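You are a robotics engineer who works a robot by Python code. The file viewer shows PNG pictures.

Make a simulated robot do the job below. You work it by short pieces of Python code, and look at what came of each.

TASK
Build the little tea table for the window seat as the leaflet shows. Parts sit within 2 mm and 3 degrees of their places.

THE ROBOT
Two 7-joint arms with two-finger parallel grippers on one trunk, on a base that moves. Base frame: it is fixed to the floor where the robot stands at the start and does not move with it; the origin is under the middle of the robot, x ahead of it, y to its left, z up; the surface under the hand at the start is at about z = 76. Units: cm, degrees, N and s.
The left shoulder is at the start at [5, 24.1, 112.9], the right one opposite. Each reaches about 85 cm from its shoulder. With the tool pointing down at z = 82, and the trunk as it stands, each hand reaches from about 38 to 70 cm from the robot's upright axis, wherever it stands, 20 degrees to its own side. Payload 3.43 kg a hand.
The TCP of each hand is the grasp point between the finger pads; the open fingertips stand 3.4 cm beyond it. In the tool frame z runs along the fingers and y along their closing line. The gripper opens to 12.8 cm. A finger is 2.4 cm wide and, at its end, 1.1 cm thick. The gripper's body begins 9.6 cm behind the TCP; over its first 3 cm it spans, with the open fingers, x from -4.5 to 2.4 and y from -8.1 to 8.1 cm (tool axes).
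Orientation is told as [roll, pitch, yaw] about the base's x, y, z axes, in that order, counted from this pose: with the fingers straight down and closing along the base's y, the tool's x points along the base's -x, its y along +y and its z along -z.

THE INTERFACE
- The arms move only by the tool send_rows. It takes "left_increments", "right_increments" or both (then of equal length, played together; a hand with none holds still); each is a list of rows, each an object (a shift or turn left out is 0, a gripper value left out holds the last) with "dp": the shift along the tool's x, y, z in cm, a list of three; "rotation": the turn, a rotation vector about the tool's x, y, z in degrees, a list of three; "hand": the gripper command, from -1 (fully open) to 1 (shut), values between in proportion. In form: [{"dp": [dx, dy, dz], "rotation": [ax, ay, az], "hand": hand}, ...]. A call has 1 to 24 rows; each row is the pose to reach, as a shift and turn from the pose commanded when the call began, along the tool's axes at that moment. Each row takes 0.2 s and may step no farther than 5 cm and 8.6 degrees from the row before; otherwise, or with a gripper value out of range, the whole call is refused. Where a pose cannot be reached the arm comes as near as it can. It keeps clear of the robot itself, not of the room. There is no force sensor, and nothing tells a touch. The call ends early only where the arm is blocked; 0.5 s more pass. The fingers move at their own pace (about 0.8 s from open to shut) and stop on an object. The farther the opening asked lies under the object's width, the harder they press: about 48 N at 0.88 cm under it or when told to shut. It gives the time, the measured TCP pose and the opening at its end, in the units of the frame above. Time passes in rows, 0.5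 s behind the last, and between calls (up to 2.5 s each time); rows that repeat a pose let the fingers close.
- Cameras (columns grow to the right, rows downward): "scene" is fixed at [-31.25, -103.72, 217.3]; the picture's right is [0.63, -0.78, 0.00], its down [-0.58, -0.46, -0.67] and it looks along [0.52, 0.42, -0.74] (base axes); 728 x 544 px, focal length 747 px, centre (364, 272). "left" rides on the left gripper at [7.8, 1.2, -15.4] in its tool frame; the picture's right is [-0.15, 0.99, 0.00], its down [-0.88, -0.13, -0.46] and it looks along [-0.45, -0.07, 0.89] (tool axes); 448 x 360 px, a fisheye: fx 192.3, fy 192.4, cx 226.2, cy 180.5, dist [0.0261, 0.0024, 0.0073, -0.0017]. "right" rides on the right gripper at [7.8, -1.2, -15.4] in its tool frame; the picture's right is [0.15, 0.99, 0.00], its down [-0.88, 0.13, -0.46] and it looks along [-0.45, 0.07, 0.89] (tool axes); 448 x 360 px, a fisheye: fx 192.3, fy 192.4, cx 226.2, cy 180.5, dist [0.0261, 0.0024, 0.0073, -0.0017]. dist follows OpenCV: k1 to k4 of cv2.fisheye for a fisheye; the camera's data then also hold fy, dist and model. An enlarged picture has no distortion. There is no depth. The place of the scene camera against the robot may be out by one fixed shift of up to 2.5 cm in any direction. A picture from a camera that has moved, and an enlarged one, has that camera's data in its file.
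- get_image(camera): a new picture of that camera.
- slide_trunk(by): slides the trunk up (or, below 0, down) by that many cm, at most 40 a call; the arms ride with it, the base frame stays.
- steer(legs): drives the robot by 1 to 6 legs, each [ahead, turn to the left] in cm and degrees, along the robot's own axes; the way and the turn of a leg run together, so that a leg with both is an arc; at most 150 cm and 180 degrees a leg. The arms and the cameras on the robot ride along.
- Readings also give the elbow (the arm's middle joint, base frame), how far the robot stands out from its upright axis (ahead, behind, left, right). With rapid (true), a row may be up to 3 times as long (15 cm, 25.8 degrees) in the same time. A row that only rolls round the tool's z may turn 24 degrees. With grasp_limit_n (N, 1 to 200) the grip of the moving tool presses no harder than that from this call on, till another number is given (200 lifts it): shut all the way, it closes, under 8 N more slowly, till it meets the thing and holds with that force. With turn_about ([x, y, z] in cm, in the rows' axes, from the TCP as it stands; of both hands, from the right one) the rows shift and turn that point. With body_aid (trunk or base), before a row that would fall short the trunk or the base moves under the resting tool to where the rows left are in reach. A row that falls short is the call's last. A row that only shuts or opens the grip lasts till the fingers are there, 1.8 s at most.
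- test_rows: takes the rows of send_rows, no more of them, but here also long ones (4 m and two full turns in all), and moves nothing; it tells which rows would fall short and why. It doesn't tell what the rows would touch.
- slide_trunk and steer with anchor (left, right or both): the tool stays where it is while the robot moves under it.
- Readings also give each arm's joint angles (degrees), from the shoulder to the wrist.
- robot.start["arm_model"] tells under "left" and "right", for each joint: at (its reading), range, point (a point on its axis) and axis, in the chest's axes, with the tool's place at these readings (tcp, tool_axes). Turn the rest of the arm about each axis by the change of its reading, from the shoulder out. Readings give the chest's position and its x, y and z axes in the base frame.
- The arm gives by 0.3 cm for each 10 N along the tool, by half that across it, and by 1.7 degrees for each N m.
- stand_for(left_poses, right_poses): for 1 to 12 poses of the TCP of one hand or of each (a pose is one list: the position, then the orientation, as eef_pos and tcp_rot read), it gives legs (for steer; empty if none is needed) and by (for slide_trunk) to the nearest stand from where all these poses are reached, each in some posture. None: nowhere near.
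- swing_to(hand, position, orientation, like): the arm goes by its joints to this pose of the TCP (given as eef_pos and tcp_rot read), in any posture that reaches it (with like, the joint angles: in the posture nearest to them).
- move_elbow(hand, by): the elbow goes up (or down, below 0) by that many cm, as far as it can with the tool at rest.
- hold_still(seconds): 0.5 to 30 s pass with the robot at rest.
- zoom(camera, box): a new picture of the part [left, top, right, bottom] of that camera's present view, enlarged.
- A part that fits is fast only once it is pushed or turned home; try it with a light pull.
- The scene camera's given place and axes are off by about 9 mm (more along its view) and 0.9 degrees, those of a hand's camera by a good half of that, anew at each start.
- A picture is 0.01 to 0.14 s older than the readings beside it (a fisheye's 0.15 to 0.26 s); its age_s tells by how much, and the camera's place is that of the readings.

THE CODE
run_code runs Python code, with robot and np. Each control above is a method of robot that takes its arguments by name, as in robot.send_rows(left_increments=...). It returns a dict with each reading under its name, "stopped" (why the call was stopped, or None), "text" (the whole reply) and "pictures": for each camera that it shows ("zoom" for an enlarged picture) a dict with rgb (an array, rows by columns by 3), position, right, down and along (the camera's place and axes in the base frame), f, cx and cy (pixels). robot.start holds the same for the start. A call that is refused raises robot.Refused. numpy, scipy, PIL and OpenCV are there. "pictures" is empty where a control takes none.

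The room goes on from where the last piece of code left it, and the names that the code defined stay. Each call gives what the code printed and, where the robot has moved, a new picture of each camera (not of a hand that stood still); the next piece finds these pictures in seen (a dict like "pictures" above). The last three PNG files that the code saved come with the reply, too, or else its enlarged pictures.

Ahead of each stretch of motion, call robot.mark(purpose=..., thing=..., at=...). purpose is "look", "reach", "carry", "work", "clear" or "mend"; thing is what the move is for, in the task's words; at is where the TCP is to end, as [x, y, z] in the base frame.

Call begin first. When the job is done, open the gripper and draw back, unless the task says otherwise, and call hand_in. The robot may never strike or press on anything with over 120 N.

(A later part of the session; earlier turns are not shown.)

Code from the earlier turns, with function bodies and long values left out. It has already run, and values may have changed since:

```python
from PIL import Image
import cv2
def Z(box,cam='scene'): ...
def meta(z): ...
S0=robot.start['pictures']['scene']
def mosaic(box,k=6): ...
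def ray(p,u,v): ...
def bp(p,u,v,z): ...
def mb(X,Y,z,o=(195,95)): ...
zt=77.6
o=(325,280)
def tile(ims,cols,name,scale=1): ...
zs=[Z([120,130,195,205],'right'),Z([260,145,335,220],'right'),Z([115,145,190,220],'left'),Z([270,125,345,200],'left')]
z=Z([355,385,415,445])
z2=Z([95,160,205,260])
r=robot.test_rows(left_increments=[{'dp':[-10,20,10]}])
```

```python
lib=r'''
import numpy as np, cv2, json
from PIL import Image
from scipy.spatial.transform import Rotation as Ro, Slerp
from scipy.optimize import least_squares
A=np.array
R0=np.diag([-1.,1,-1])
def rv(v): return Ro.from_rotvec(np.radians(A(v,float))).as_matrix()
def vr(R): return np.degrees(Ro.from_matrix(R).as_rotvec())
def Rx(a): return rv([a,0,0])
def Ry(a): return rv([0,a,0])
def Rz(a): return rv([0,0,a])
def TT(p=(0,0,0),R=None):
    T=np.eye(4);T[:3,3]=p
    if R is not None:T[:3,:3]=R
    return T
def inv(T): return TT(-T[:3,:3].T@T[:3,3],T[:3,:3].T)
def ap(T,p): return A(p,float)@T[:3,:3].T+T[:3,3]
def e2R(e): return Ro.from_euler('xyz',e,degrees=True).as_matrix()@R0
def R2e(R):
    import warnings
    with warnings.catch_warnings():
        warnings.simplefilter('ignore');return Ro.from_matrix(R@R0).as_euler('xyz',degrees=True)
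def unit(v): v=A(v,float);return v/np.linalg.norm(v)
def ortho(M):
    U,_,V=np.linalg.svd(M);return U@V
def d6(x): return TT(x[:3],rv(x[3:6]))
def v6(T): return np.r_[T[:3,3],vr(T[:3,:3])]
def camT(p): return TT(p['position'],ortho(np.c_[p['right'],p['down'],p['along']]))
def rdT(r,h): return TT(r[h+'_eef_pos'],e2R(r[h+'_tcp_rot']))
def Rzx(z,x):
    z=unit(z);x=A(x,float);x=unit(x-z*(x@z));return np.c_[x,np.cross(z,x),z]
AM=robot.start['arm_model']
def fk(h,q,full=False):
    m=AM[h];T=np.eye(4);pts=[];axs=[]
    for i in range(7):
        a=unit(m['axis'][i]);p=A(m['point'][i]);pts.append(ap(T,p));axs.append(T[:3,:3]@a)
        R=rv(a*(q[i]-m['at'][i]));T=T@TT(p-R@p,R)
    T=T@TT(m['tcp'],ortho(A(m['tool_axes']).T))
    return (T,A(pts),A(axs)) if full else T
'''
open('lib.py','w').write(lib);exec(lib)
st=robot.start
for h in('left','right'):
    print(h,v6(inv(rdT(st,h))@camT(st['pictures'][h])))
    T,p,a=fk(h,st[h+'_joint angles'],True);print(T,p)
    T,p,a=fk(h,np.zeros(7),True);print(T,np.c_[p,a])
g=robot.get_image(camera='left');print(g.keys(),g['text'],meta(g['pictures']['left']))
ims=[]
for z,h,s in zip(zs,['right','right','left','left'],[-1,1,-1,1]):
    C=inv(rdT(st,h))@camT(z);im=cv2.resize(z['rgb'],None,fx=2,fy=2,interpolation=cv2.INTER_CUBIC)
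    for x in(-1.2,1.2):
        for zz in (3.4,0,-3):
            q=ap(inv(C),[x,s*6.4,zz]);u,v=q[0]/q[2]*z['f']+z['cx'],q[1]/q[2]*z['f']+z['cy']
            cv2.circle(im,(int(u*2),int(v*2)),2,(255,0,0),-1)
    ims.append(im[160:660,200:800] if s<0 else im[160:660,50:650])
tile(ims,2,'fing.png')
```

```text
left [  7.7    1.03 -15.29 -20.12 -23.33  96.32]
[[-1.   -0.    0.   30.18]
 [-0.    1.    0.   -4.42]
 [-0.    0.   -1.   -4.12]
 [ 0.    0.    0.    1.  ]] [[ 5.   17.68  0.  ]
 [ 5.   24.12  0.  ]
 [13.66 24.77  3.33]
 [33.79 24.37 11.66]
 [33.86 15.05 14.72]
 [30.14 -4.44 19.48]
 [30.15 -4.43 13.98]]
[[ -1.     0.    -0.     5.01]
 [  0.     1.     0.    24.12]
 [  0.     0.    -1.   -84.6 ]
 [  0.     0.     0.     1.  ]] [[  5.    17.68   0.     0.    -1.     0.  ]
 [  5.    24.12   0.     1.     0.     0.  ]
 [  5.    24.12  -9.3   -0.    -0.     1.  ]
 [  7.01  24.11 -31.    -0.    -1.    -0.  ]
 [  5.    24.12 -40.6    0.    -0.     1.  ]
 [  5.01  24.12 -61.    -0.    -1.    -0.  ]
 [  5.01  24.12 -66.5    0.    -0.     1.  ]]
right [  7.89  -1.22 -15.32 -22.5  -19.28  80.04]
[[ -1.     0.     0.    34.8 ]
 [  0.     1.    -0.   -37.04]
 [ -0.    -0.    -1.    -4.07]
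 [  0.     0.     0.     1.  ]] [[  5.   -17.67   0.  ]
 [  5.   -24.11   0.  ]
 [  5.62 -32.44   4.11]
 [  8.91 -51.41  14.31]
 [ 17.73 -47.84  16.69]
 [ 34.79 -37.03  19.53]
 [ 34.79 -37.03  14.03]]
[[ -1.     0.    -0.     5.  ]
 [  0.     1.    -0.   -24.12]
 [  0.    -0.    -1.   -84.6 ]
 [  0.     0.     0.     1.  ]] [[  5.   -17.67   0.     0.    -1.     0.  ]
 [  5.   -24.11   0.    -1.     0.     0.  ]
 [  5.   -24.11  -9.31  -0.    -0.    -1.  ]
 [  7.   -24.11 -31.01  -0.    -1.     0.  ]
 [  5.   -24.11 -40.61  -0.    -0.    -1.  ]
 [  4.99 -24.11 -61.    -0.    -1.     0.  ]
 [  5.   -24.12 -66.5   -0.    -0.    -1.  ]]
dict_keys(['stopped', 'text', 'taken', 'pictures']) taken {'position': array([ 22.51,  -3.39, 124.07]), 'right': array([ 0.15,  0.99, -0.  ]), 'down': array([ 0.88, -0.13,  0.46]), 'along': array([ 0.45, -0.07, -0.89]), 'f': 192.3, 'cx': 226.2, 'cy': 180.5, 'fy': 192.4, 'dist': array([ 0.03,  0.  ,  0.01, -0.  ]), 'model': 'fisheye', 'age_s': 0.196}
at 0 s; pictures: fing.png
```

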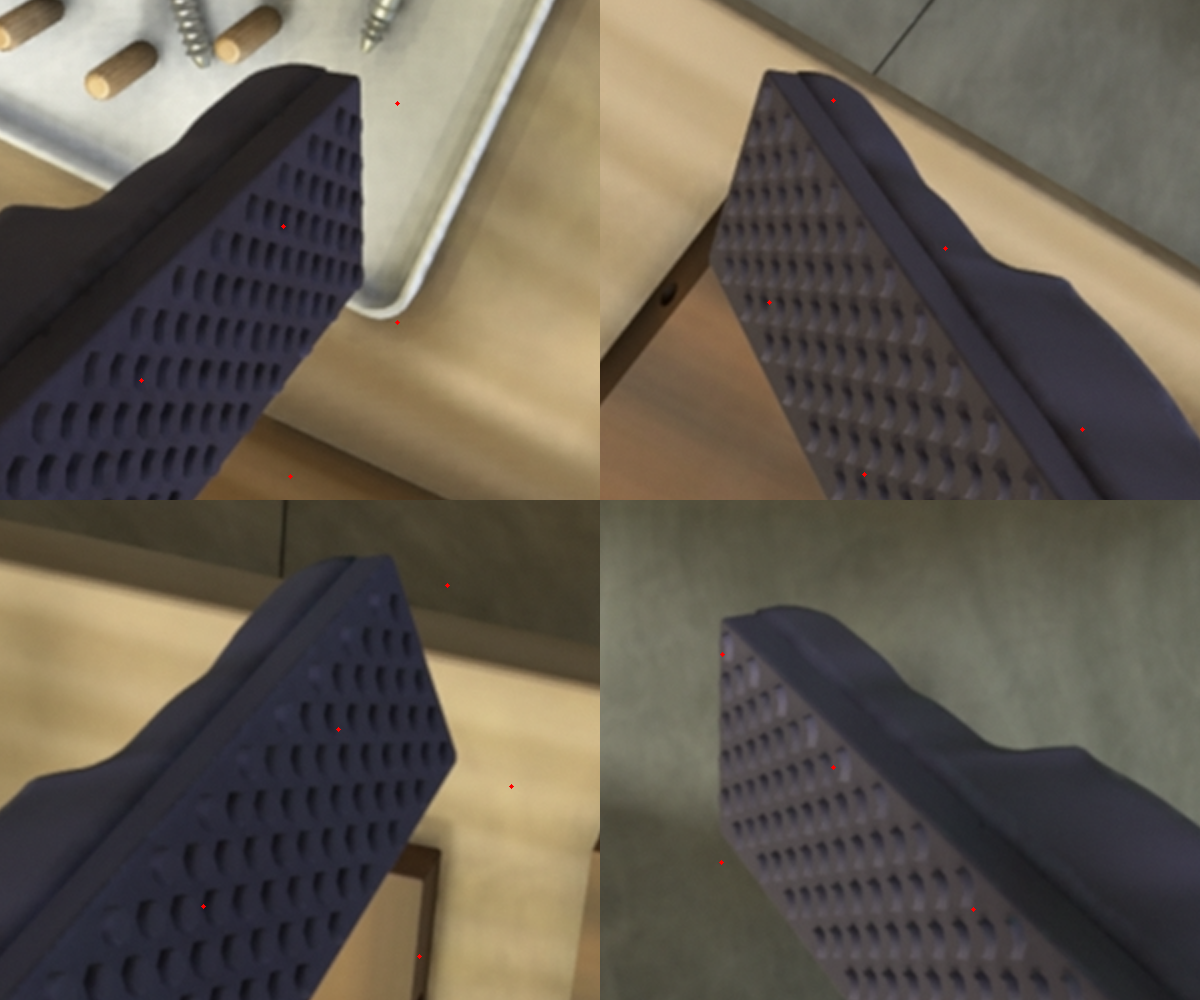

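```python
lib2=r'''
TH=-21.5
BW=TT((0,0,0),Rz(TH)); WB=inv(BW)      # work frame (u,v,z) aligned to the table
def rdW(r,h): return WB@rdT(r,h)
DOWN=lambda yaw=0,tilt=0: Rz(yaw)@Ry(-tilt)@R0     # tilt>0: fingers lean ahead
def rows_for(T0,Ts,hands=None):
    out=[]
    for i,T in enumerate(Ts):
        D=inv(T0)@T
        r={'dp':[float(x) for x in D[:3,3]],'rotation':[float(x) for x in vr(D[:3,:3])]}
        if hands is not None and hands[i] is not None: r['hand']=float(hands[i])
        out.append(r)
    return out
def hv(op): return float(np.clip(1-2*op/12.8,-1,1))
RNG=A(AM['left']['range'])
def ik(h,T,q0,w=0.002):
    def f(q):
        D=inv(T)@fk(h,q);return np.r_[D[:3,3],vr(D[:3,:3])*.3,(q-q0)*w]
    s=least_squares(f,np.clip(q0,RNG[:,0]+2.1,RNG[:,1]-2.1),bounds=(RNG[:,0]+2,RNG[:,1]-2))
    return s.x,np.linalg.norm(s.fun[:6])
'''
open('lib.py','a').write(lib2);exec(lib2)
cmd={h:rdW(st,h) for h in('left','right')}
def stand(u,v,phi,z=112.87): return TT((u,v,z),Rz(phi))
S_now=stand(0,0,21.6)
def tst(h,S,Ts):
    Ts=[S_now@inv(S)@T for T in Ts]
    return robot.test_rows(**{h+'_increments':rows_for(cmd[h],Ts)})['text']
HOR=lambda yaw,roll: Rz(yaw)@Rx(roll)@Rzx([1,0,0],[0,0,1])   # fingers level; roll 0: camera above
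for S in [stand(11,2,0),stand(11,-4,0),stand(6,1,10)]:
    print('---',S[:2,3])
    print('hook',tst('left',S,[TT((50,35,95),DOWN(0,25)),TT((65,42,79.6),DOWN(0,25)),TT((54,42,79.6),DOWN(0,25))]))
    for roll in(90,-90):
        P=[TT((50,35,95),DOWN(0,25)),TT((36,42,85),HOR(0,roll)),TT((34,42,76.8),HOR(0,roll)),TT((41,42,76.8),HOR(0,roll)),TT((50,35,100),HOR(0,roll))]
        print('pinch',roll,tst('left',S,P))
        for r2 in(roll+90,roll-90):
            print('  B',r2,tst('left',S,P+[TT((54,25,100),HOR(0,r2)),TT((54,14.2,93.8),HOR(0,r2))]))
```

```text
--- [11.  2.]
hook every row is in reach
pinch 90 left hand would fall short: row 2, 5 (row 2: joint 4 at its end (1 is at the shoulder); short by 15.1 cm and 87.0 degrees; the last pose is in reach with the trunk moved by 10.0 cm; with body_aid the robot looks for a place from which the rows are in reach)
  B 180 left hand would fall short: row 2, 5, 6, 7 (row 2: joint 4 at its end (1 is at the shoulder); short by 15.1 cm and 87.0 degrees; another posture of the arm reaches the last pose; with body_aid the robot looks for a place from which the rows are in reach)
  B 0 left hand would fall short: row 2, 5, 6, 7 (row 2: joint 4 at its end (1 is at the shoulder); short by 15.1 cm and 87.0 degrees; another posture of the arm reaches the last pose; with body_aid the robot looks for a place from which the rows are in reach)
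pinch -90 left hand would fall short: row 2, 3, 4, 5 (row 2: joint 4 at its end (1 is at the shoulder); short by 17.0 cm and 98.0 degrees; the last pose is in reach with the trunk moved by 10.0 cm; with body_aid the robot looks for a place from which the rows are in reach)
  B 0 left hand would fall short: row 2, 3, 4, 5, 6, 7 (row 2: joint 4 at its end (1 is at the shoulder); short by 17.0 cm and 98.0 degrees; another posture of the arm reaches the last pose; with body_aid the robot looks for a place from which the rows are in reach)
  B -180 left hand would fall short: row 2, 3, 4, 5, 6, 7 (row 2: joint 4 at its end (1 is at the shoulder); short by 17.0 cm and 98.0 degrees; another posture of the arm reaches the last pose; with body_aid the robot looks for a place from which the rows are in reach)
--- [11. -4.]
hook every row is in reach
pinch 90 left hand would fall short: row 2, 3, 4, 5 (row 2: joint 2, 7 at its end (1 is at the shoulder); short by 7.8 cm and 44.0 degrees; the last pose is in reach with the trunk moved by 5.0 cm; with body_aid the robot looks for a place from which the rows are in reach)
  B 180 left hand would fall short: row 2, 3, 4, 5, 6, 7 (row 2: joint 2, 7 at its end (1 is at the shoulder); short by 7.8 cm and 44.0 degrees; another posture of the arm reaches the last pose; with body_aid the robot looks for a place from which the rows are in reach)
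  B 0 left hand would fall short: row 2, 3, 4, 5, 6, 7 (row 2: joint 2, 7 at its end (1 is at the shoulder); short by 7.8 cm and 44.0 degrees; another posture of the arm reaches the last pose; with body_aid the robot looks for a place from which the rows are in reach)
pinch -90 left hand would fall short: row 2, 3, 4, 5 (row 2: joint 4 at its end (1 is at the shoulder); short by 15.5 cm and 90.0 degrees; the last pose is in reach with the trunk moved by 5.0 cm; with body_aid the robot looks for a place from which the rows are in reach)
  B 0 left hand would fall short: row 2, 3, 4, 5, 6, 7 (row 2: joint 4 at its end (1 is at the shoulder); short by 15.5 cm and 90.0 degrees; another posture of the arm reaches the last pose; with body_aid the robot looks for a place from which the rows are in reach)
  B -180 left hand would fall short: row 2, 3, 4, 5, 6, 7 (row 2: joint 4 at its end (1 is at the shoulder); short by 15.5 cm and 90.0 degrees; another posture of the arm reaches the last pose; with body_aid the robot looks for a place from which the rows are in reach)
--- [6. 1.]
hook every row is in reach
pinch 90 left hand would fall short: row 2, 3, 4, 5 (row 2: joint 3, 5 at its end (1 is at the shoulder); short by 5.8 cm and 34.0 degrees; another posture of the arm reaches the last pose; with body_aid the robot looks for a place from which the rows are in reach)
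  B 180 left hand would fall short: row 2, 3, 4, 5, 6, 7 (row 2: joint 3, 5 at its end (1 is at the shoulder); short by 5.8 cm and 34.0 degrees; another posture of the arm reaches the last pose; with body_aid the robot looks for a place from which the rows are in reach)
  B 0 left hand would fall short: row 2, 3, 4, 5, 6, 7 (row 2: joint 3, 5 at its end (1 is at the shoulder); short by 5.8 cm and 34.0 degrees; another posture of the arm reaches the last pose; with body_aid the robot looks for a place from which the rows are in reach)
pinch -90 left hand would fall short: row 2, 3, 4, 5 (row 2: joint 4 at its end (1 is at the shoulder); short by 11.5 cm and 66.0 degrees; another posture of the arm reaches the last pose; with body_aid the robot looks for a place from which the rows are in reach)
  B 0 left hand would fall short: row 2, 3, 4, 5, 6, 7 (row 2: joint 4 at its end (1 is at the shoulder); short by 11.5 cm and 66.0 degrees; another posture of the arm reaches the last pose; with body_aid the robot looks for a place from which the rows are in reach)
  B -180 left hand would fall short: row 2, 3, 4, 5, 6, 7 (row 2: joint 4 at its end (1 is at the shoulder); short by 11.5 cm and 66.0 degrees; another posture of the arm reaches the last pose; with body_aid the robot looks for a place from which the rows are in reach)
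at 0 s; pictures: scene
```

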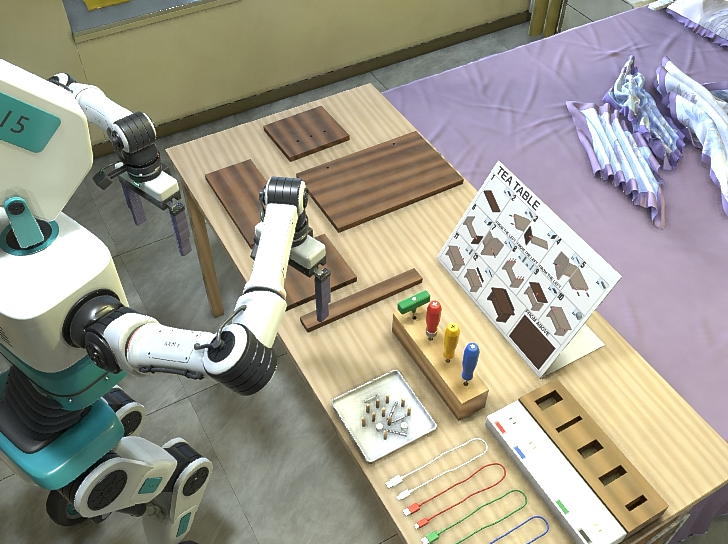

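```python
lib3=r'''
SG={'left':1,'right':-1}
def wrap(a): return (A(a)+180)%360-180
def fk0(h,q):
    s=SG[h];sh=A([5,24.115*s,0])
    Ru=Ry(-q[0])@Rx(s*q[1])@Rz(s*q[2]);el=sh+Ru@A([2,0,-31.]);Rf=Ru@Ry(-q[3]);w=el+Rf@A([-2,0,-30.])
    Rt=Rf@Rz(s*q[4])@Ry(-q[5])@Rz(s*q[6])
    return TT(w+Rt@A([0,0,-23.6]),Rt@R0),el,w
def iks(h,T,step=5):
    """all postures (T in chest frame): rows q1..q7, elbow xyz, margin"""
    import warnings
    s=SG[h];sh=A([5,24.115*s,0]);w=T[:3,3]-23.6*T[:3,2]-sh;d=np.linalg.norm(w)
    a=np.hypot(2,31);b=np.hypot(2,30);c=(d*d-a*a-b*b)/(2*a*b)
    if abs(c)>1:return np.zeros((0,11))
    q4=np.degrees(np.arccos(c)+np.arctan(2/31)+np.arctan(2/30))
    w0=A([2,0,-31.])+Ry(-q4)@A([-2,0,-30.])
    if abs(np.linalg.norm(w0)-d)>.05:
        q4=np.degrees(np.arccos(c)-np.arctan(2/31)-np.arctan(2/30));w0=A([2,0,-31.])+Ry(-q4)@A([-2,0,-30.])
    Rb=Ro.align_vectors([unit(w)],[unit(w0)])[0]
    ps=np.radians(np.arange(0,360,step));Ru=Ro.from_rotvec(ps[:,None]*unit(w))*Rb
    with warnings.catch_warnings():
        warnings.simplefilter('ignore')
        e=Ru.as_euler('YXZ',degrees=True)
        f=((Ru*Ro.from_matrix(Ry(-q4))).inv()*Ro.from_matrix(T[:3,:3]@R0)).as_euler('ZYZ',degrees=True)
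    el=sh+Ru.apply([2,0,-31.]);out=[]
    for e1 in(e,np.c_[e[:,0]+180,180-e[:,1],e[:,2]+180]):
        for f1 in(f,np.c_[f[:,0]+180,-f[:,1],f[:,2]+180]):
            q=wrap(np.c_[-e1[:,0],s*e1[:,1],s*e1[:,2],np.full(len(e),q4),s*f1[:,0],-f1[:,1],s*f1[:,2]])
            m=np.minimum(q-RNG[:,0],RNG[:,1]-q).min(1)
            out.append(np.c_[q,el,m][m>0])
    return np.vstack(out)
def best(h,S,T,like=None,n=1):
    Q=iks(h,inv(S)@T)
    Q=Q[(Q[:,8]*SG[h]>22)|(Q[:,7]>25)]
    if not len(Q):return None
    if like is None:k=np.argsort(-np.minimum(Q[:,10],25)+.1*Q[:,9]+.02*np.abs(Q[:,6]))
    else:k=np.argsort(np.linalg.norm(Q[:,:7]-like[:7],axis=1)+3*np.maximum(15-Q[:,10],0))
    return Q[k[0]] if n==1 else Q[k[:n]]
def stand(u,v,phi,z=112.87): return TT((u,v,z),Rz(phi))
HOR=lambda yaw,roll: Rz(yaw)@Rx(roll)@Rzx([1,0,0],[0,0,1])   # fingers level; roll 0: camera above
'''
open('lib.py','a').write(lib3);exec(lib3)
for h in('left','right'):
    q=A(st[h+'_joint angles']);T=fk0(h,q)[0];print(T[:3,3],best(h,np.eye(4),T,q))
np.set_printoptions(precision=0)
for S in [stand(11,2,0),stand(11,-4,0),stand(6,1,10),stand(11,2,0,122)]:
    print('---',S[:3,3])
    for n,T in dict(hook=TT((65,42,79.6),DOWN(0,25)),pre=TT((34,42,76.8),HOR(0,90)),pin=TT((41,42,76.8),HOR(0,90)),work=TT((54,-8,92),HOR(-60,0)),B=TT((54,14.2,93.8),HOR(0,0)),A=TT((80,59,93.8),HOR(0,0))).items():
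        Q=iks('left',inv(S)@T,15);Q=Q[(Q[:,8]>24)&(Q[:,5]>0)]
        print(n);print(Q[np.argsort(Q[:,9])][[0,len(Q)//2,-1]] if len(Q) else None)
np.set_printoptions(precision=2)
```

```text
[30.17 -4.42 -4.11] [112.72   4.49 -75.01  98.8  -64.56 101.93 -79.99  33.45  24.61  12.47  13.07]
[ 34.8  -37.05  -4.07] [  -8.98  116.21   30.88  110.9   -58.2    98.29 -147.42    8.98  -51.47   14.17   16.71]
--- [ 11.   2. 113.]
hook
[[  23.   18.   13.   96. -162.   98.  170.   18.   34.  -26.    2.]
 [  54.   67.  -66.   96. -117.   61. -149.   17.   52.   -7.   23.]
 [ -57.  137.   11.   96.  -89.   17. -133.   25.   45.   11.    9.]]
pre
[[-59.   4.  27. 106. -15.  45. 126. -20.  27. -17.   7.]
 [ -5.  75. -94. 106.  86.  98.  59.   4.  54. -10.  17.]
 [135. 109. 133. 106.  77.  86.  61.  -2.  53.  -9.  14.]]
pin
[[ -49.    6.   25.  107.  -21.   35.  131.  -17.   28.  -21.   17.]
 [ -50.   64.  -24.  107.   75.   67.   62.   -5.   52.  -11.   16.]
 [  14.   76. -104.  107.   93.   91.   59.    7.   54.   -9.   24.]]
work
[[   5.   11.  -36.  115. -125.   29.  -39.    9.   29.  -30.   29.]
 [  67.   32. -107.  115.  123.   35.  120.   30.   39.  -11.   29.]
 [  99.    9. -145.  115.  128.   67.  149.   36.   28.    3.    2.]]
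B
[[ -13.   18.  -41.  136.  116.   51.   58.   -0.   32.  -29.    8.]
 [  11.   35.  -65.  136.  120.   76.   73.   11.   40.  -26.    8.]
 [  62.   35. -114.  136.  137.  109.   99.   28.   40.  -13.    6.]]
A
[[  35.   24.   33.   57. -102.   41.  -76.   22.   38.  -22.   47.]
 [  59.    9.   80.   57. -144.   65.  -95.   31.   31.  -15.   20.]
 [  91.   20.  140.   57.  163.   71. -132.   34.   36.   -1.    1.]]
--- [ 11.  -4. 113.]
hook
[[  24.   25.   16.   89. -156.   95.  165.   18.   38.  -25.    7.]
 [ 111.   65. -142.   89.  -91.   34. -154.   19.   52.    4.    5.]
 [ -56.  145.   -6.   89.    3.    9.  142.   27.   42.   13.    2.]]
pre
[[ -48.   -0.   44.   99.  -35.   53.  148.  -17.   25.  -22.   18.]
 [  32.   75. -139.   99.   95.  108.   70.    9.   54.   -9.    7.]
 [ -57.   73.  -31.   99.   76.   85.   72.   -3.   53.   -7.    9.]]
pin
[[-39.   2.  41. 100. -44.  46. 154. -13.  26. -25.  18.]
 [-60.  54.  -1. 100.  59.  55.  79. -10.  49. -11.   6.]
 [  8.  80. -96. 100.  92.  89.  70.   6.  54.  -7.  26.]]
work
[[  -4.    6.  -19.  119. -112.   44.  -55.    5.   27.  -31.   25.]
 [  35.   43.  -71.  119.  133.    9.   93.   19.   44.  -19.   25.]
 [  95.   27. -142.  119.  115.   57.  147.   33.   37.    1.    5.]]
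B
[[ -26.   12.  -20.  140.  131.   31.   46.   -7.   30.  -28.    4.]
 [   1.   46.  -52.  140.  122.   67.   79.    7.   45.  -23.    4.]
 [  80.   41. -136.  140.  141.  111.  116.   29.   43.   -6.    4.]]
A
[[  43.   35.   25.   36.  -84.   42.  -91.   23.   43.  -17.   34.]
 [  45.   53.  -34.   36.   -9.   29. -112.   20.   48.  -13.   34.]
 [  82.   55. -136.   36.   87.   43. -142.   24.   49.   -4.   11.]]
--- [  6.   1. 113.]
hook
[[  50.   33.  -39.   70. -134.   75. -172.   27.   40.  -16.    0.]
 [  79.   43.  -94.   70. -103.   53. -158.   29.   44.   -5.   14.]
 [  99.   36. -132.   70.  -78.   35. -158.   31.   41.    3.   14.]]
pre
[[ -42.    7.   23.  106.  -39.   37.  145.  -14.   29.  -24.   24.]
 [ -38.   65.  -30.  106.   71.   57.   64.   -2.   52.  -12.   28.]
 [  55.   66. -146.  106.   99.   93.   61.   15.   52.   -9.    1.]]
pin
[[ -26.   -2.   29.  103.  -66.   40.  163.   -7.   24.  -29.    9.]
 [ -30.   54.  -22.  103.   66.   40.   65.   -3.   49.  -17.   36.]
 [  63.   62. -145.  103.  106.   87.   62.   18.   51.   -9.    2.]]
work
[[  24.    9.  -48.   98. -106.   25.  -47.   19.   27.  -28.   32.]
 [  67.   20. -102.   98.  105.   20.  142.   32.   33.  -12.   30.]
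 [  96.    3. -139.   98.  118.   53.  163.   36.   25.    2.    8.]]
B
[[   1.   10.  -41.  123.  131.   44.   50.    7.   28.  -31.   21.]
 [  51.   32.  -93.  123.  139.   83.   91.   26.   39.  -17.   21.]
 [  90.   16. -133.  123.  162.  103.  126.   35.   31.   -1.    2.]]
A
None
--- [ 11.   2. 122.]
hook
[[  17.   17.   11.   87. -162.   82.  168.   15.   33.  -28.    2.]
 [  46.   61.  -67.   87. -123.   50. -148.   18.   50.  -11.   24.]
 [  98.   51. -146.   87. -110.   22. -125.   25.   48.    1.    1.]]
pre
[[ -44.    0.   30.   83.  -25.   57.  126.  -15.   25.  -24.   22.]
 [   1.   60. -102.   83.   92.  101.   67.    5.   50.  -17.   14.]
 [ 146.  125.  131.   83.   70.   81.   70.   -5.   49.  -17.   16.]]
pin
[[ -36.    1.   29.   84.  -30.   49.  130.  -12.   26.  -26.   24.]
 [ -35.   48.  -31.   84.   62.   64.   73.   -6.   47.  -19.   31.]
 [  12.   60. -105.   84.   97.   94.   67.    8.   50.  -17.   21.]]
work
[[   0.    9.  -35.  100.  -94.   24.  -77.    7.   28.  -31.   32.]
 [  42.   30.  -91.  100.   93.   23.  133.   24.   38.  -21.   39.]
 [  83.    8. -147.  100.  119.   68.  150.   35.   27.   -5.    0.]]
B
[[ -19.   17.  -38.  120.   97.   41.   82.   -3.   32.  -29.   24.]
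 [  17.   37.  -79.  120.  113.   79.   94.   13.   41.  -25.   24.]
 [  62.   28. -128.  120.  137.  112.  116.   29.   37.  -15.    3.]]
A
[[  36.   27.   28.   36.  -75.   39. -106.   23.   39.  -21.   34.]
 [  37.   44.  -30.   36.    5.   29. -133.   20.   45.  -17.   34.]
 [  72.   46. -143.   36.  109.   51. -155.   26.   46.   -8.    4.]]
at 0 s; pictures: none, as the robot has not moved
```

```python
lib4=r'''
import time
from scipy.ndimage import map_coordinates, gaussian_filter1d
# ---- views: CAL[cam] corrects the given camera pose (in the camera's own frame)
def view(cam,hand=None):
    p=robot.get_image(camera=cam)['pictures'][cam]
    return dict(cam=cam,Tn=WB@camT(p),p=p,tiles={},t=last['time_s'],Th=None if cam=='scene' else rdW(last,cam),op=None if cam=='scene' else last[cam+'_opening'])
def VT(V): return V['Tn']@d6(CAL[V['cam']])
def nrm(T,P):
    q=ap(inv(T),P);return q[...,:2]/q[...,2:]
def topx(V,xn):
    p=V['p'];xn=A(xn,float)
    if 'dist' in p:
        r=np.linalg.norm(xn,axis=-1,keepdims=True)+1e-12;t=np.arctan(r);k=p['dist']
        xn=xn/r*t*(1+k[0]*t**2+k[1]*t**4+k[2]*t**6+k[3]*t**8)
    return xn*p['f']+[p['cx'],p['cy']]
def zbox(V,c,w,h):
    H,W=V['p']['rgb'].shape[:2]
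    x=min(max(c[0]-w/2,0),W-w);y=min(max(c[1]-h/2,0),H-h)
    assert V['t']==last['time_s'],'stale view'
    return Z([x,y,x+w,y+h],V['cam'])
def tile_at(V,xn):
    c=topx(V,xn);H,W=V['p']['rgb'].shape[:2]
    if not(3<c[0]<W-3 and 3<c[1]<H-3) or np.linalg.norm(xn)>2.2:return None
    sx,sy,w,h=(96,66,121,90.4) if V['cam']=='scene' else (44,44,68,68)
    k=(int(c[0]//sx),int(c[1]//sy))
    if k not in V['tiles']: V['tiles'][k]=zbox(V,((k[0]+.5)*sx,(k[1]+.5)*sy),w,h)
    return V['tiles'][k]
def zpx(z,xn): return A(xn)*z['f']+[z['cx']-.5,z['cy']-.5]
def zxn(z,px): return (A(px,float)-[z['cx']-.5,z['cy']-.5])/z['f']
def samp(z,px):
    return np.stack([map_coordinates(z['rgb'][...,c],[px[...,1],px[...,0]],order=1,mode='nearest',output=float) for c in range(3)],-1)
def edge_pts(V,a,b,R=8,n=10,T=None,test=None,lo=.08,hi=.92,thr=2.):
    """rays on the picture edge nearest to the segment a-b; R: search in px"""
    T=VT(V) if T is None else T;out=[];a=A(a,float);b=A(b,float)
    for s in np.linspace(lo,hi,n):
        P=a+s*(b-a)
        if ap(inv(T),P)[2]<2:continue
        x=nrm(T,P);z=tile_at(V,x)
        if z is None:continue
        t=unit(nrm(T,P+.01*unit(b-a))-x);m=A([-t[1],t[0]]);c=zpx(z,x)
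        k=np.arange(-R-4,R+4.01,.5);g=c+k[:,None,None]*m+np.arange(-5,6)[None,:,None]*t
        if g.min()<0 or g[...,0].max()>z['rgb'].shape[1]-1 or g[...,1].max()>z['rgb'].shape[0]-1:continue
        pr=samp(z,g).mean(1);d=np.linalg.norm(gaussian_filter1d(pr,2,axis=0,order=1),axis=1)*2
        pk=[i for i in range(8,len(k)-8) if d[i]>=d[i-1] and d[i]>d[i+1] and d[i]>thr and (test is None or test(pr[i-7],pr[i+7]))]
        if not pk:continue
        i=max(pk,key=lambda i:d[i]*(1-.5*(k[i]/R)**2));o=k[i]+.25*(d[i-1]-d[i+1])/(d[i-1]-2*d[i]+d[i+1])
        out.append(zxn(z,c+o*m))
    return A(out).reshape(-1,2)
def line_res(T,a,b,X):
    q=ap(inv(T),[a,b]);n=np.cross(q[0],q[1]);n/=np.linalg.norm(n)
    D=np.c_[X,np.ones(len(X))];D/=np.linalg.norm(D,axis=1,keepdims=True)
    return D@n      # radians
def pt_res(T,P,x):
    q=unit(ap(inv(T),P));d=unit([x[0],x[1],1]);e1=unit(np.cross([0,1,0],d));return A([q@e1,q@np.cross(d,e1)])
def box_edges(Tb,dim,C):
    c=ap(inv(Tb),C);E=[];h=A(dim)/2
    for i in range(3):
        j,k=(i+1)%3,(i+2)%3
        for sj in(-1,1):
            for sk in(-1,1):
                fj,fk_=sj*c[j]-h[j],sk*c[k]-h[k]
                if max(fj,fk_)<=0:continue
                a=np.zeros(3);a[j]=sj;a[k]=sk;b=a.copy();a[i]=-1;b[i]=1
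                E.append((a/2,b/2,fj>0 and fk_>0))
    return E
def brown(c): return c[0]>c[2]*1.12 and c[0]>c[1]*1.1 and c[1]<135
def box_obs(V,Tb,dim,R=8,n=10,crease=True,test=lambda a,b:brown(a) or brown(b)):
    out=[]
    for a,b,cr in box_edges(Tb,dim,VT(V)[:3,3]):
        L=np.linalg.norm((b-a)*dim)
        if cr and not crease:continue
        X=edge_pts(V,ap(Tb,a*dim),ap(Tb,b*dim),R,n if L>5 else 2,test=test,lo=.06 if L>5 else .35,hi=.94 if L>5 else .65)
        if len(X):out.append((V,a,b,X))
    return out
def solve(P,fun,loss='cauchy',cov=False):
    ks=list(P);sz=np.cumsum([0]+[np.size(P[k]) for k in ks])
    un=lambda x:{k:x[sz[i]:sz[i+1]] for i,k in enumerate(ks)}
    s=least_squares(lambda x:np.concatenate([np.ravel(r) for r in fun(un(x))]),np.concatenate([np.ravel(P[k]) for k in ks]).astype(float),loss=loss,f_scale=1.5,max_nfev=60,x_scale=.1)
    sd=un(np.sqrt(np.abs(np.diag(np.linalg.pinv(s.jac.T@s.jac)))))
    return un(s.x),sd,s.fun
def gauss(r):   # keeps a prior quadratic under the cauchy loss
    r=np.clip(A(r,float),-12,12);return np.sign(r)*1.5*np.sqrt(np.expm1((r/1.5)**2))
def sig(V): return 1.3e-4 if V['cam']=='scene' else 6e-4
def hit(V,x,z):
    T=VT(V);d=T[:3,:3]@[x[0],x[1],1];return T[:3,3]+d*(z-T[2,3])/d[2]
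def hole(V,P,r=.4,nv=(0,0,1),R=None):
    """centre (as a ray) of the dark round hole near P"""
    T=VT(V);x=nrm(T,P);z=tile_at(V,x)
    if z is None:return None
    dist=ap(inv(T),P)[2];rp=r/dist*z['f'];c=zpx(z,x);R=R or rp*2.2
    g=z['rgb'].astype(float).mean(2);yy,xx=np.mgrid[:g.shape[0],:g.shape[1]]
    gb=cv2.GaussianBlur(g,(0,0),rp*.4);m=np.hypot(xx-c[0],yy-c[1])<R
    i=np.argmin(np.where(m,gb,999));c=A([xx.flat[i],yy.flat[i]],float)
    nv=unit(nv);e1=unit(np.cross(nv,[.3,.5,.81]));e2=np.cross(nv,e1)
    J=np.c_[nrm(T,P+.01*e1)-x,nrm(T,P+.01*e2)-x]*100*z['f'];an=np.radians(np.arange(0,360,10));dirs=np.c_[np.cos(an),np.sin(an)]
    for it in range(3):
        k=np.linspace(.3,1.9,65)*r;pr=samp(z,c+(dirs[:,None,:]*k[None,:,None])@J.T).mean(2)
        d=gaussian_filter1d(pr,2,axis=1,order=1);q=dirs*k[d[:,3:-3].argmax(1)+3][:,None]
        s=least_squares(lambda p:np.linalg.norm(q-p[:2],axis=1)-p[2],[0,0,r],loss='cauchy',f_scale=.02);c=c+J@s.x[:2]
    hole.r=s.x[2];hole.e=np.median(np.abs(s.fun));return zxn(z,c)
def show(V,P,half,marks=(),size=450,segs=(),gain=1.,rays=()):
    """enlarged picture around the point P, half: cm to each side; marks: points; segs: lines"""
    T=VT(V);x=nrm(T,P);w=2*half/np.linalg.norm(P-T[:3,3])*V['p']['f']*1.1
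    z=zbox(V,topx(V,x),w,w);c=zpx(z,x);hw=half/ap(inv(T),P)[2]*z['f'];k=size/2/hw
    M=A([[k,0,size/2-k*c[0]],[0,k,size/2-k*c[1]]]);im=cv2.warpAffine(z['rgb'],M,(size,size),flags=cv2.INTER_CUBIC)
    if gain!=1:im=(255*(im/255.)**(1/gain)).astype(np.uint8)
    f=lambda xn:tuple(int(round(t*16)) for t in np.clip(M@np.r_[zpx(z,xn),1],-1e5,1e5))
    for a,b in segs:cv2.line(im,f(nrm(T,a)),f(nrm(T,b)),(0,255,0),1,cv2.LINE_AA,4)
    for m in marks:cv2.circle(im,f(nrm(T,m)),24,(255,0,0),-1,cv2.LINE_AA,4)
    for m in rays:cv2.circle(im,f(m),20,(0,255,255),-1,cv2.LINE_AA,4)
    SH.append(lambda u,v:zxn(z,(A([u,v],float)-M[:,2])/k));return im
SH=[]
def bsegs(V,Tb,dim): return [(ap(Tb,a*dim),ap(Tb,b*dim)) for a,b,_ in box_edges(Tb,dim,VT(V)[:3,3])]
'''
open('lib.py','a').write(lib4);exec(lib4)
last=dict(st);CAL={c:np.zeros(6) for c in('scene','left','right')}
V0={c:view(c) for c in CAL}
Vs=V0['scene']
DIM=dict(shelf=A([32.4,14.3,1.6]),A=A([20.4,17.85,1.6]),B=A([20.4,17.85,1.6]),top=A([40.6,25.85,1.6]),rail=A([32.3,4.03,1.6]))
OB=dict(shelf=TT((57.95,42.05,76.8),Rz(90)),A=TT((85.5,62.5,76.8),Rz(1.5)),B=TT((59.4,11.15,76.8),Rz(180)),top=TT((94.2,32.9,76.8)),rail=TT((67.4,-4.3,76.8)))
t0=time.time()
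for R in(14,6,3):
    obs={n:box_obs(Vs,OB[n],DIM[n],R=R,n=16) for n in OB}
    def fun(p):
        T=Vs['Tn']@TT((0,0,0),rv(p['r']));out=[gauss(p['r']/.6)]
        for n in OB:
            Tb=TT((0,0,0));Tb=OB[n]@TT([*p[n][:2],0],Rz(p[n][2]));d=A([*p['d'+('A' if n=='B' else n)],p['t'][0]])
            out+=[line_res(T,ap(Tb,a*d),ap(Tb,b*d),X)/sig(V) for V,a,b,X in obs[n]]
        return out
    P={'r':CAL['scene'][3:],'t':[DIM['A'][2]]};P.update({n:np.zeros(3) for n in OB});P.update({'d'+n:DIM[n][:2] for n in OB if n!='B'})
    p,sd,r=solve(P,fun)
    CAL['scene'][3:]=p['r']
    for n in OB: OB[n]=OB[n]@TT([*p[n][:2],0],Rz(p[n][2]));DIM[n]=A([*p['d'+('A' if n=='B' else n)],p['t'][0]])
    print(R,len(r),np.median(np.abs(r)),p['r'],sd['r'],time.time()-t0)
for n in OB:print(n,v6(OB[n]),DIM[n])
obs0=obs
tile([show(Vs,A([75,35,77.]),42,size=900,rays=[x for n in OB for o in obs[n] for x in o[3]])],1,'a.png')
```

```text
14 371 0.16545889509546513 [-0.72  0.44 -0.4 ] [0.06 0.49 0.54] 21.159910678863525
6 364 0.14819640053363775 [-0.71  0.44 -0.4 ] [0.06 0.49 0.54] 23.007633686065674
3 364 0.1430748626592635 [-0.71  0.44 -0.4 ] [0.06 0.49 0.54] 24.754857063293457
shelf [57.6  37.43 76.8   0.    0.   90.22] [31.42 14.04  1.78]
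A [84.52 57.21 76.8   0.    0.    1.73] [20.11 17.27  1.78]
B [  59.22    7.42   76.8    -0.     -0.   -179.89] [20.11 17.27  1.78]
top [93.34 28.57 76.8   0.    0.    0.16] [40.2  25.08  1.78]
rail [67.29 -7.63 76.8   0.    0.    0.09] [32.08  3.96  1.78]
at 0 s; pictures: a.png
```

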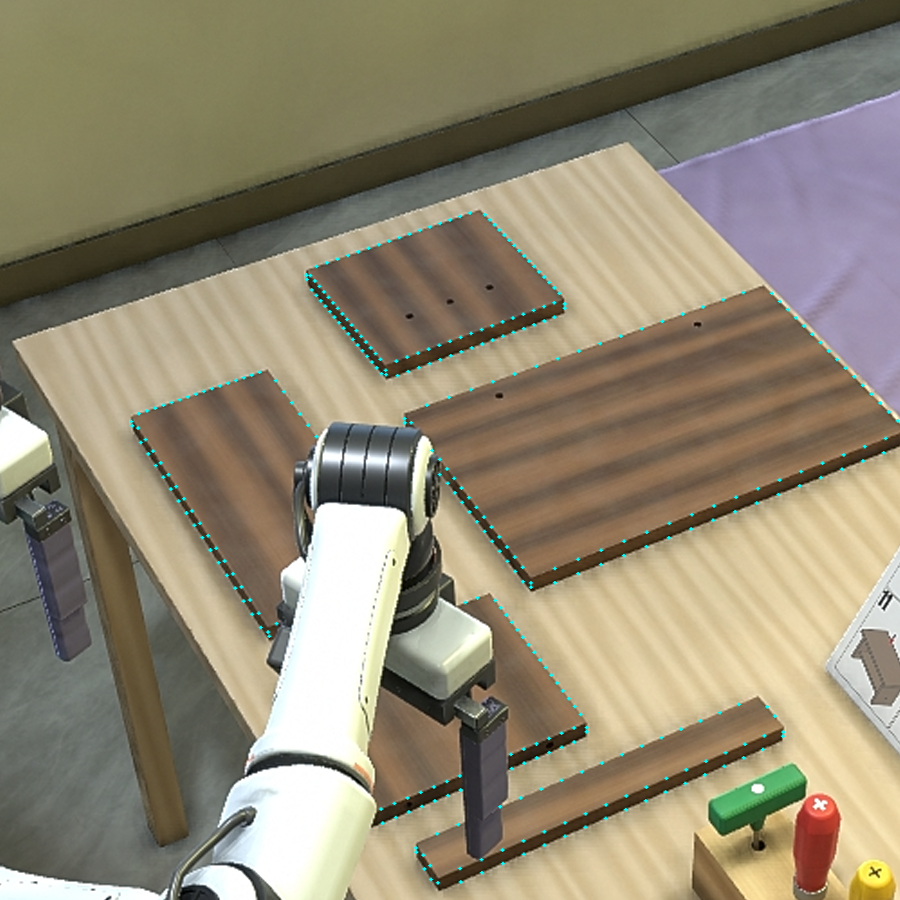

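```python
cor={('right',-1):[(358+200,77+160),(362+200,287+160)],('right',1):[(166+50,71+160),(110+50,260+160)],('left',-1):[(391+200,57+160),(457+200,260+160)],('left',1):[(122+50,119+160),(121+50,326+160)]}
corx={k:[zxn(z,(A(c)+.5)/2-.5) for c in cor[k]] for z,k in zip(zs,cor)}
MN={h:inv(V0[h]['Th'])@V0[h]['Tn'] for h in('left','right')}
def fun(p):
    out=[]
    for h in MN:
        out.append(gauss(p[h]/[.5,.5,.5,.4,.4,.4]))
        for s in(-1,1):
            for x,c in zip((1,-1),corx[h,s]): out.append(pt_res(MN[h]@d6(p[h]),[x*p['w'][0],s*6.4,3.4],c)/1e-3)
    return out
p,sd,r=solve({'left':np.zeros(6),'right':np.zeros(6),'w':[1.2]},fun,'linear');print(p,r)
for h in MN:CAL[h]=p[h]
FW=p['w'][0]
def fing_segs(op,w,off=0,tp=0):
    S=[]
    for s in(-1,1):
        y=s*(op/2+off)
        S+=[([w,y,3.4],[-w,y,3.4]),([-w,y,3.4],[-w-tp,y,-3]),([w,y,3.4],[w+tp,y,-3])]
    return A(S)
ims=[]
for h in MN:
    V=V0[h];Th=V['Tn']@inv(MN[h]);sg=[(ap(Th,a),ap(Th,b)) for a,b in fing_segs(12.8,FW)]
    for s in(-1,1):ims.append(show(V,ap(Th,[0,s*6.4,0]),3.6,segs=sg,size=500,gain=1.8))
tile(ims,4,'a.png')
ims=[show(V0[h],A([58,8.,77]),30,segs=sum([bsegs(V0[h],OB[n],DIM[n]) for n in('B','rail','shelf')],[]),size=700) for h in MN]
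tile(ims,2,'b.png')
```

```text
{'left': array([ 0.22,  0.2 ,  0.87, -0.15,  0.18,  0.09]), 'right': array([ 0.46,  0.37, -0.48, -0.07,  0.18,  0.14]), 'w': array([1.15])} [ 0.45  0.41  2.55 -0.38  0.46  0.23  0.17 -0.01  0.4  -0.13 -0.35 -0.59 -0.15  0.76  1.02  0.78 -1.07 -0.17  0.46  0.36  0.4   0.9  -0.6  -0.92  0.25 -0.17
  0.03  0.21]
at 0 s; pictures: a.png, b.png
```

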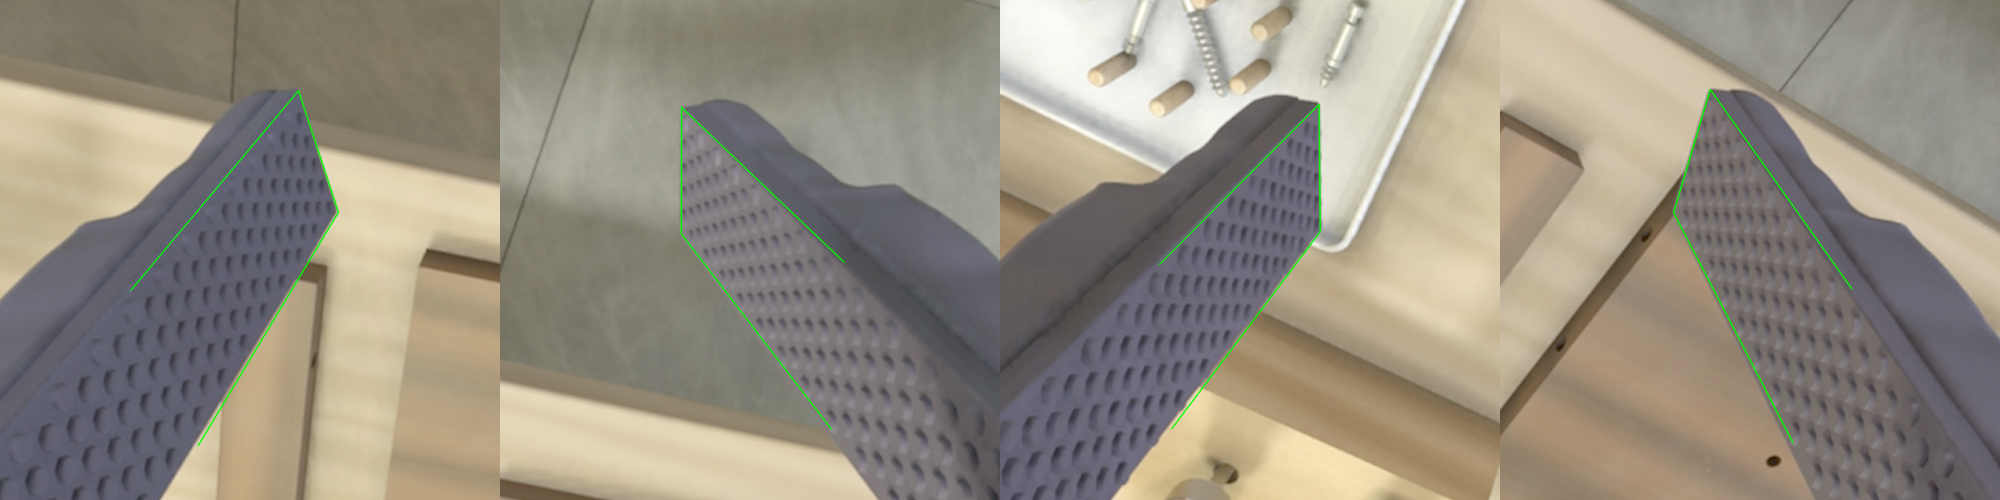

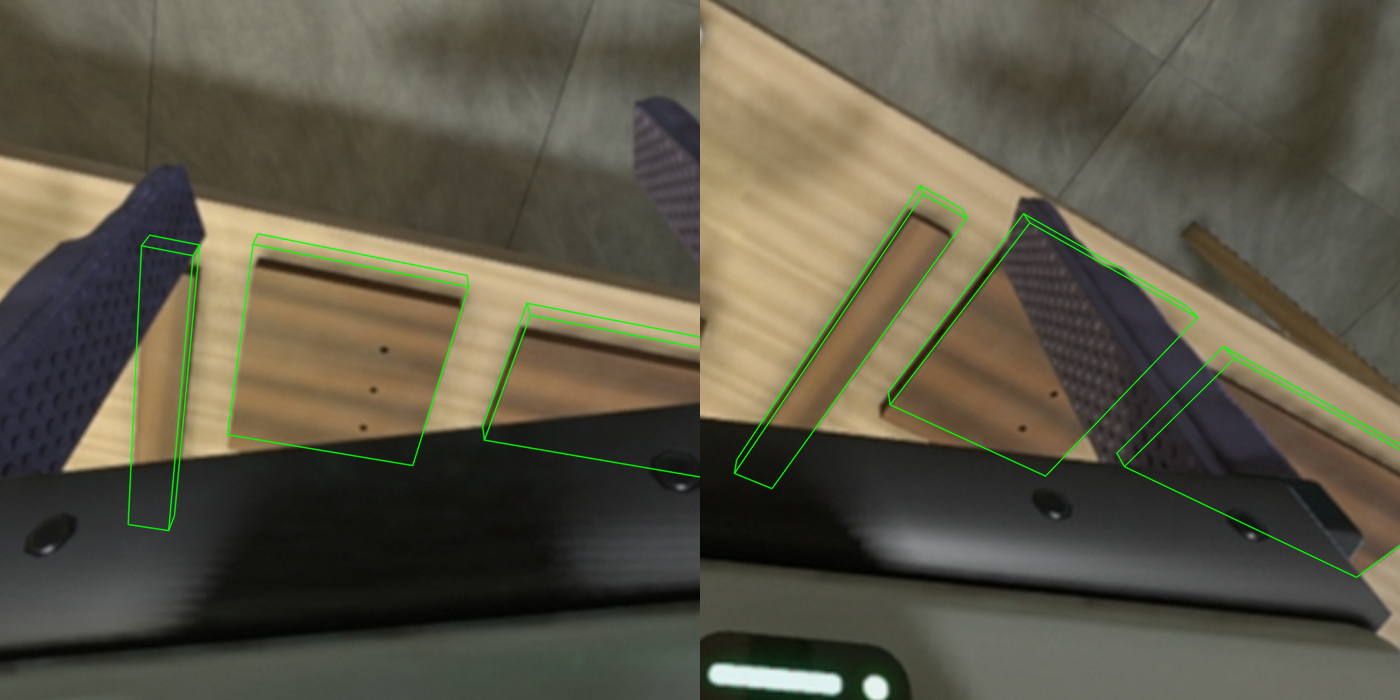

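```python
lib5=r'''
def purple(c): return c[2]>c[1]*1.08 and c[2]>c[0]*.95 and c[1]<130
def HT(V): return V['Tn']@inv(MN[V['cam']])
def fing_obs(V,R=5,which=(0,1,3,4)):
    S=fing_segs(V['op'],*FP);Th=HT(V);out=[]
    for i in which:
        X=edge_pts(V,ap(Th,S[i][0]),ap(Th,S[i][1]),R,10,test=lambda a,b:purple(a)!=purple(b),lo=.1,hi=.9)
        if len(X):out.append((V,i,X))
    return out
BOX=[];PTS=[];FING=[];FCOR=[];FSC=[];P3={};FLAT={}
def ba(verbose=True):
    global ZT,FP
    Vh={id(o[0]):o[0] for o in BOX+PTS if o[0]['cam']!='scene'};Vh.update({id(o[1]):o[1] for o in FSC})
    P={c:CAL[c] for c in CAL};P.update(zt=[ZT],t=[DIM['A'][2]],fp=FP)
    P.update({('n',k):V.get('nz',np.zeros(6)) for k,V in Vh.items()})
    obs=sorted({o[1] for o in BOX});nm=lambda n:n.split('_')[0];dn=lambda n:'A' if nm(n)=='B' else nm(n)
    P.update({('o',n):[*FLAT[n][:2,3],np.degrees(np.arctan2(FLAT[n][1,0],FLAT[n][0,0]))] for n in obs});P.update({('d',dn(n)):DIM[dn(n)][:2] for n in obs})
    P.update({('p',k):P3[k] for k in {o[1] for o in PTS}})
    def fun(p):
        M={h:MN[h]@d6(p[h]) for h in MN};TH_={k:HT(V)@d6(p['n',k]) for k,V in Vh.items()};Ts=V0['scene']['Tn']@d6(p['scene'])
        TC={k:TH_[k]@M[V['cam']] for k,V in Vh.items()};T=lambda V:Ts if V['cam']=='scene' else TC[id(V)]
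        out=[gauss(p['scene']/[2,2,2,.7,.7,.7]),gauss(p['left']/[.6,.6,.6,.5,.5,.5]),gauss(p['right']/[.6,.6,.6,.5,.5,.5]),gauss(p['fp'][1:]/[.05,.2])]
        out+=[gauss(p['n',k]/NZ) for k in Vh]
        TB={n:TT([*p['o',n][:2],p['zt'][0]+p['t'][0]/2],Rz(p['o',n][2])) for n in obs}
        for V,n,a,b,X in BOX:
            d=A([*p['d',dn(n)],p['t'][0]]);out.append(line_res(T(V),ap(TB[n],a*d),ap(TB[n],b*d),X)/sig(V))
        out+=[pt_res(T(V),p['p',k],x)/sig(V)*1.5 for V,k,x in PTS]
        for V,i,X in FING:
            S=fing_segs(V['op'],*p['fp'])[i];out.append(line_res(M[V['cam']],S[0],S[1],X)/1.5e-3)
        for V,s,x,c in FCOR: out.append(pt_res(M[V['cam']],[x*p['fp'][0],s*(V['op']/2+p['fp'][1]),3.4],c)/1e-3)
        for Vs_,V,s,x,c in FSC: out.append(pt_res(Ts,ap(TH_[id(V)],[x*p['fp'][0],s*(V['op']/2+p['fp'][1]),3.4]),c)/2e-4)
        return out
    p,sd,r=solve(P,fun)
    for c in CAL:CAL[c]=p[c]
    ZT=p['zt'][0];FP=p['fp']
    for k,V in Vh.items():V['nz']=p['n',k]
    for n in obs:
        FLAT[n]=TT([*p['o',n][:2],ZT+p['t'][0]/2],Rz(p['o',n][2]));DIM[nm(n)]=A([*p['d',dn(n)],p['t'][0]])
    for k in {o[1] for o in PTS}:P3[k]=p['p',k]
    if verbose:
        print('n',len(r),'med',np.median(np.abs(r)).round(2),'out',(np.abs(r)>3).sum(),'ZT',round(ZT,2),sd['zt'],'FP',FP)
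        for c in CAL:print(c,CAL[c],sd[c])
        for k,V in Vh.items():print(' nz',V['cam'],V['t'],V['nz'])
        for n in obs:print(n,p['o',n],DIM[nm(n)])
def VT(V):
    if V['cam']!='scene' and 'nz' in V:return HT(V)@d6(V['nz'])@MN[V['cam']]@d6(CAL[V['cam']])
    return V['Tn']@d6(CAL[V['cam']])
'''
open('lib.py','a').write(lib5);exec(lib5)
NZ=A([.1,.1,.1,.15,.15,.15]);ZT=75.9;FP=A([1.15,0,0])
sh=A([2.5,0,0]);CAL['scene'][:3]=V0['scene']['Tn'][:3,:3].T@sh
FLAT={n:TT(sh)@OB[n] for n in OB}
FCOR=[(V0[h],s,x,c) for h in MN for s in(-1,1) for x,c in zip((1,-1),corx[h,s])]
bs=[(V,n,a,b,X) for n in obs0 for V,a,b,X in obs0[n]]
tst_=lambda a,b:(brown(a) or brown(b)) and not purple(a) and not purple(b) and min(a.sum(),b.sum())>40 and max(a[0],b[0])>90
for R in(16,8,4):
    BOX=bs+[(V,n,a,b,X) for h in MN for n in('B','rail','shelf') for V,a,b,X in box_obs(V0[h],FLAT[n],DIM[n],R=R,n=12,test=tst_)]
    FING=sum([fing_obs(V0[h],5) for h in MN],[])
    ba(R==4)
ims=[show(V0[h],A([60,8.,77]),22,segs=sum([bsegs(V0[h],FLAT[n],DIM[n]) for n in('B','rail','shelf')],[]),size=600,rays=[x for o in BOX if o[0] is V0[h] for x in o[4]]) for h in MN]
Th=HT(V0['left'])@d6(V0['left']['nz']);SH.clear()
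ims.append(show(Vs,ap(Th,[0,6.4,2]),3,size=600,marks=[ap(Th,[x*FP[0],6.4,3.4]) for x in(1,-1)],gain=1.6))
tile(ims,3,'b.png')
```

```text
n 665 med 0.19 out 7 ZT 75.81 [0.27] FP [ 1.14  0.01 -0.05]
scene [ 1.07 -0.6   1.73 -0.7   0.7  -0.03] [0.33 0.2  0.67 0.05 0.11 0.1 ]
left [ 0.33  0.13  0.86 -0.36 -0.1   0.01] [0.06 0.07 0.15 0.19 0.17 0.09]
right [ 0.61  0.34 -0.55 -0.18 -0.21  0.05] [0.06 0.06 0.16 0.17 0.16 0.1 ]
 nz left 0.0 [-0.    0.01  0.04  0.07 -0.02 -0.06]
 nz right 0.0 [ 0.01 -0.01 -0.04  0.   -0.03  0.05]
A [87.09 56.75  1.25] [20.   17.2   1.77]
B [ 61.51   7.4  179.64] [20.   17.2   1.77]
rail [69.42 -7.64 -0.39] [31.9   3.95  1.77]
shelf [60.15 37.3  89.75] [31.27 13.97  1.77]
top [95.62 28.17 -0.32] [39.98 24.97  1.77]
at 0 s; pictures: b.png
```

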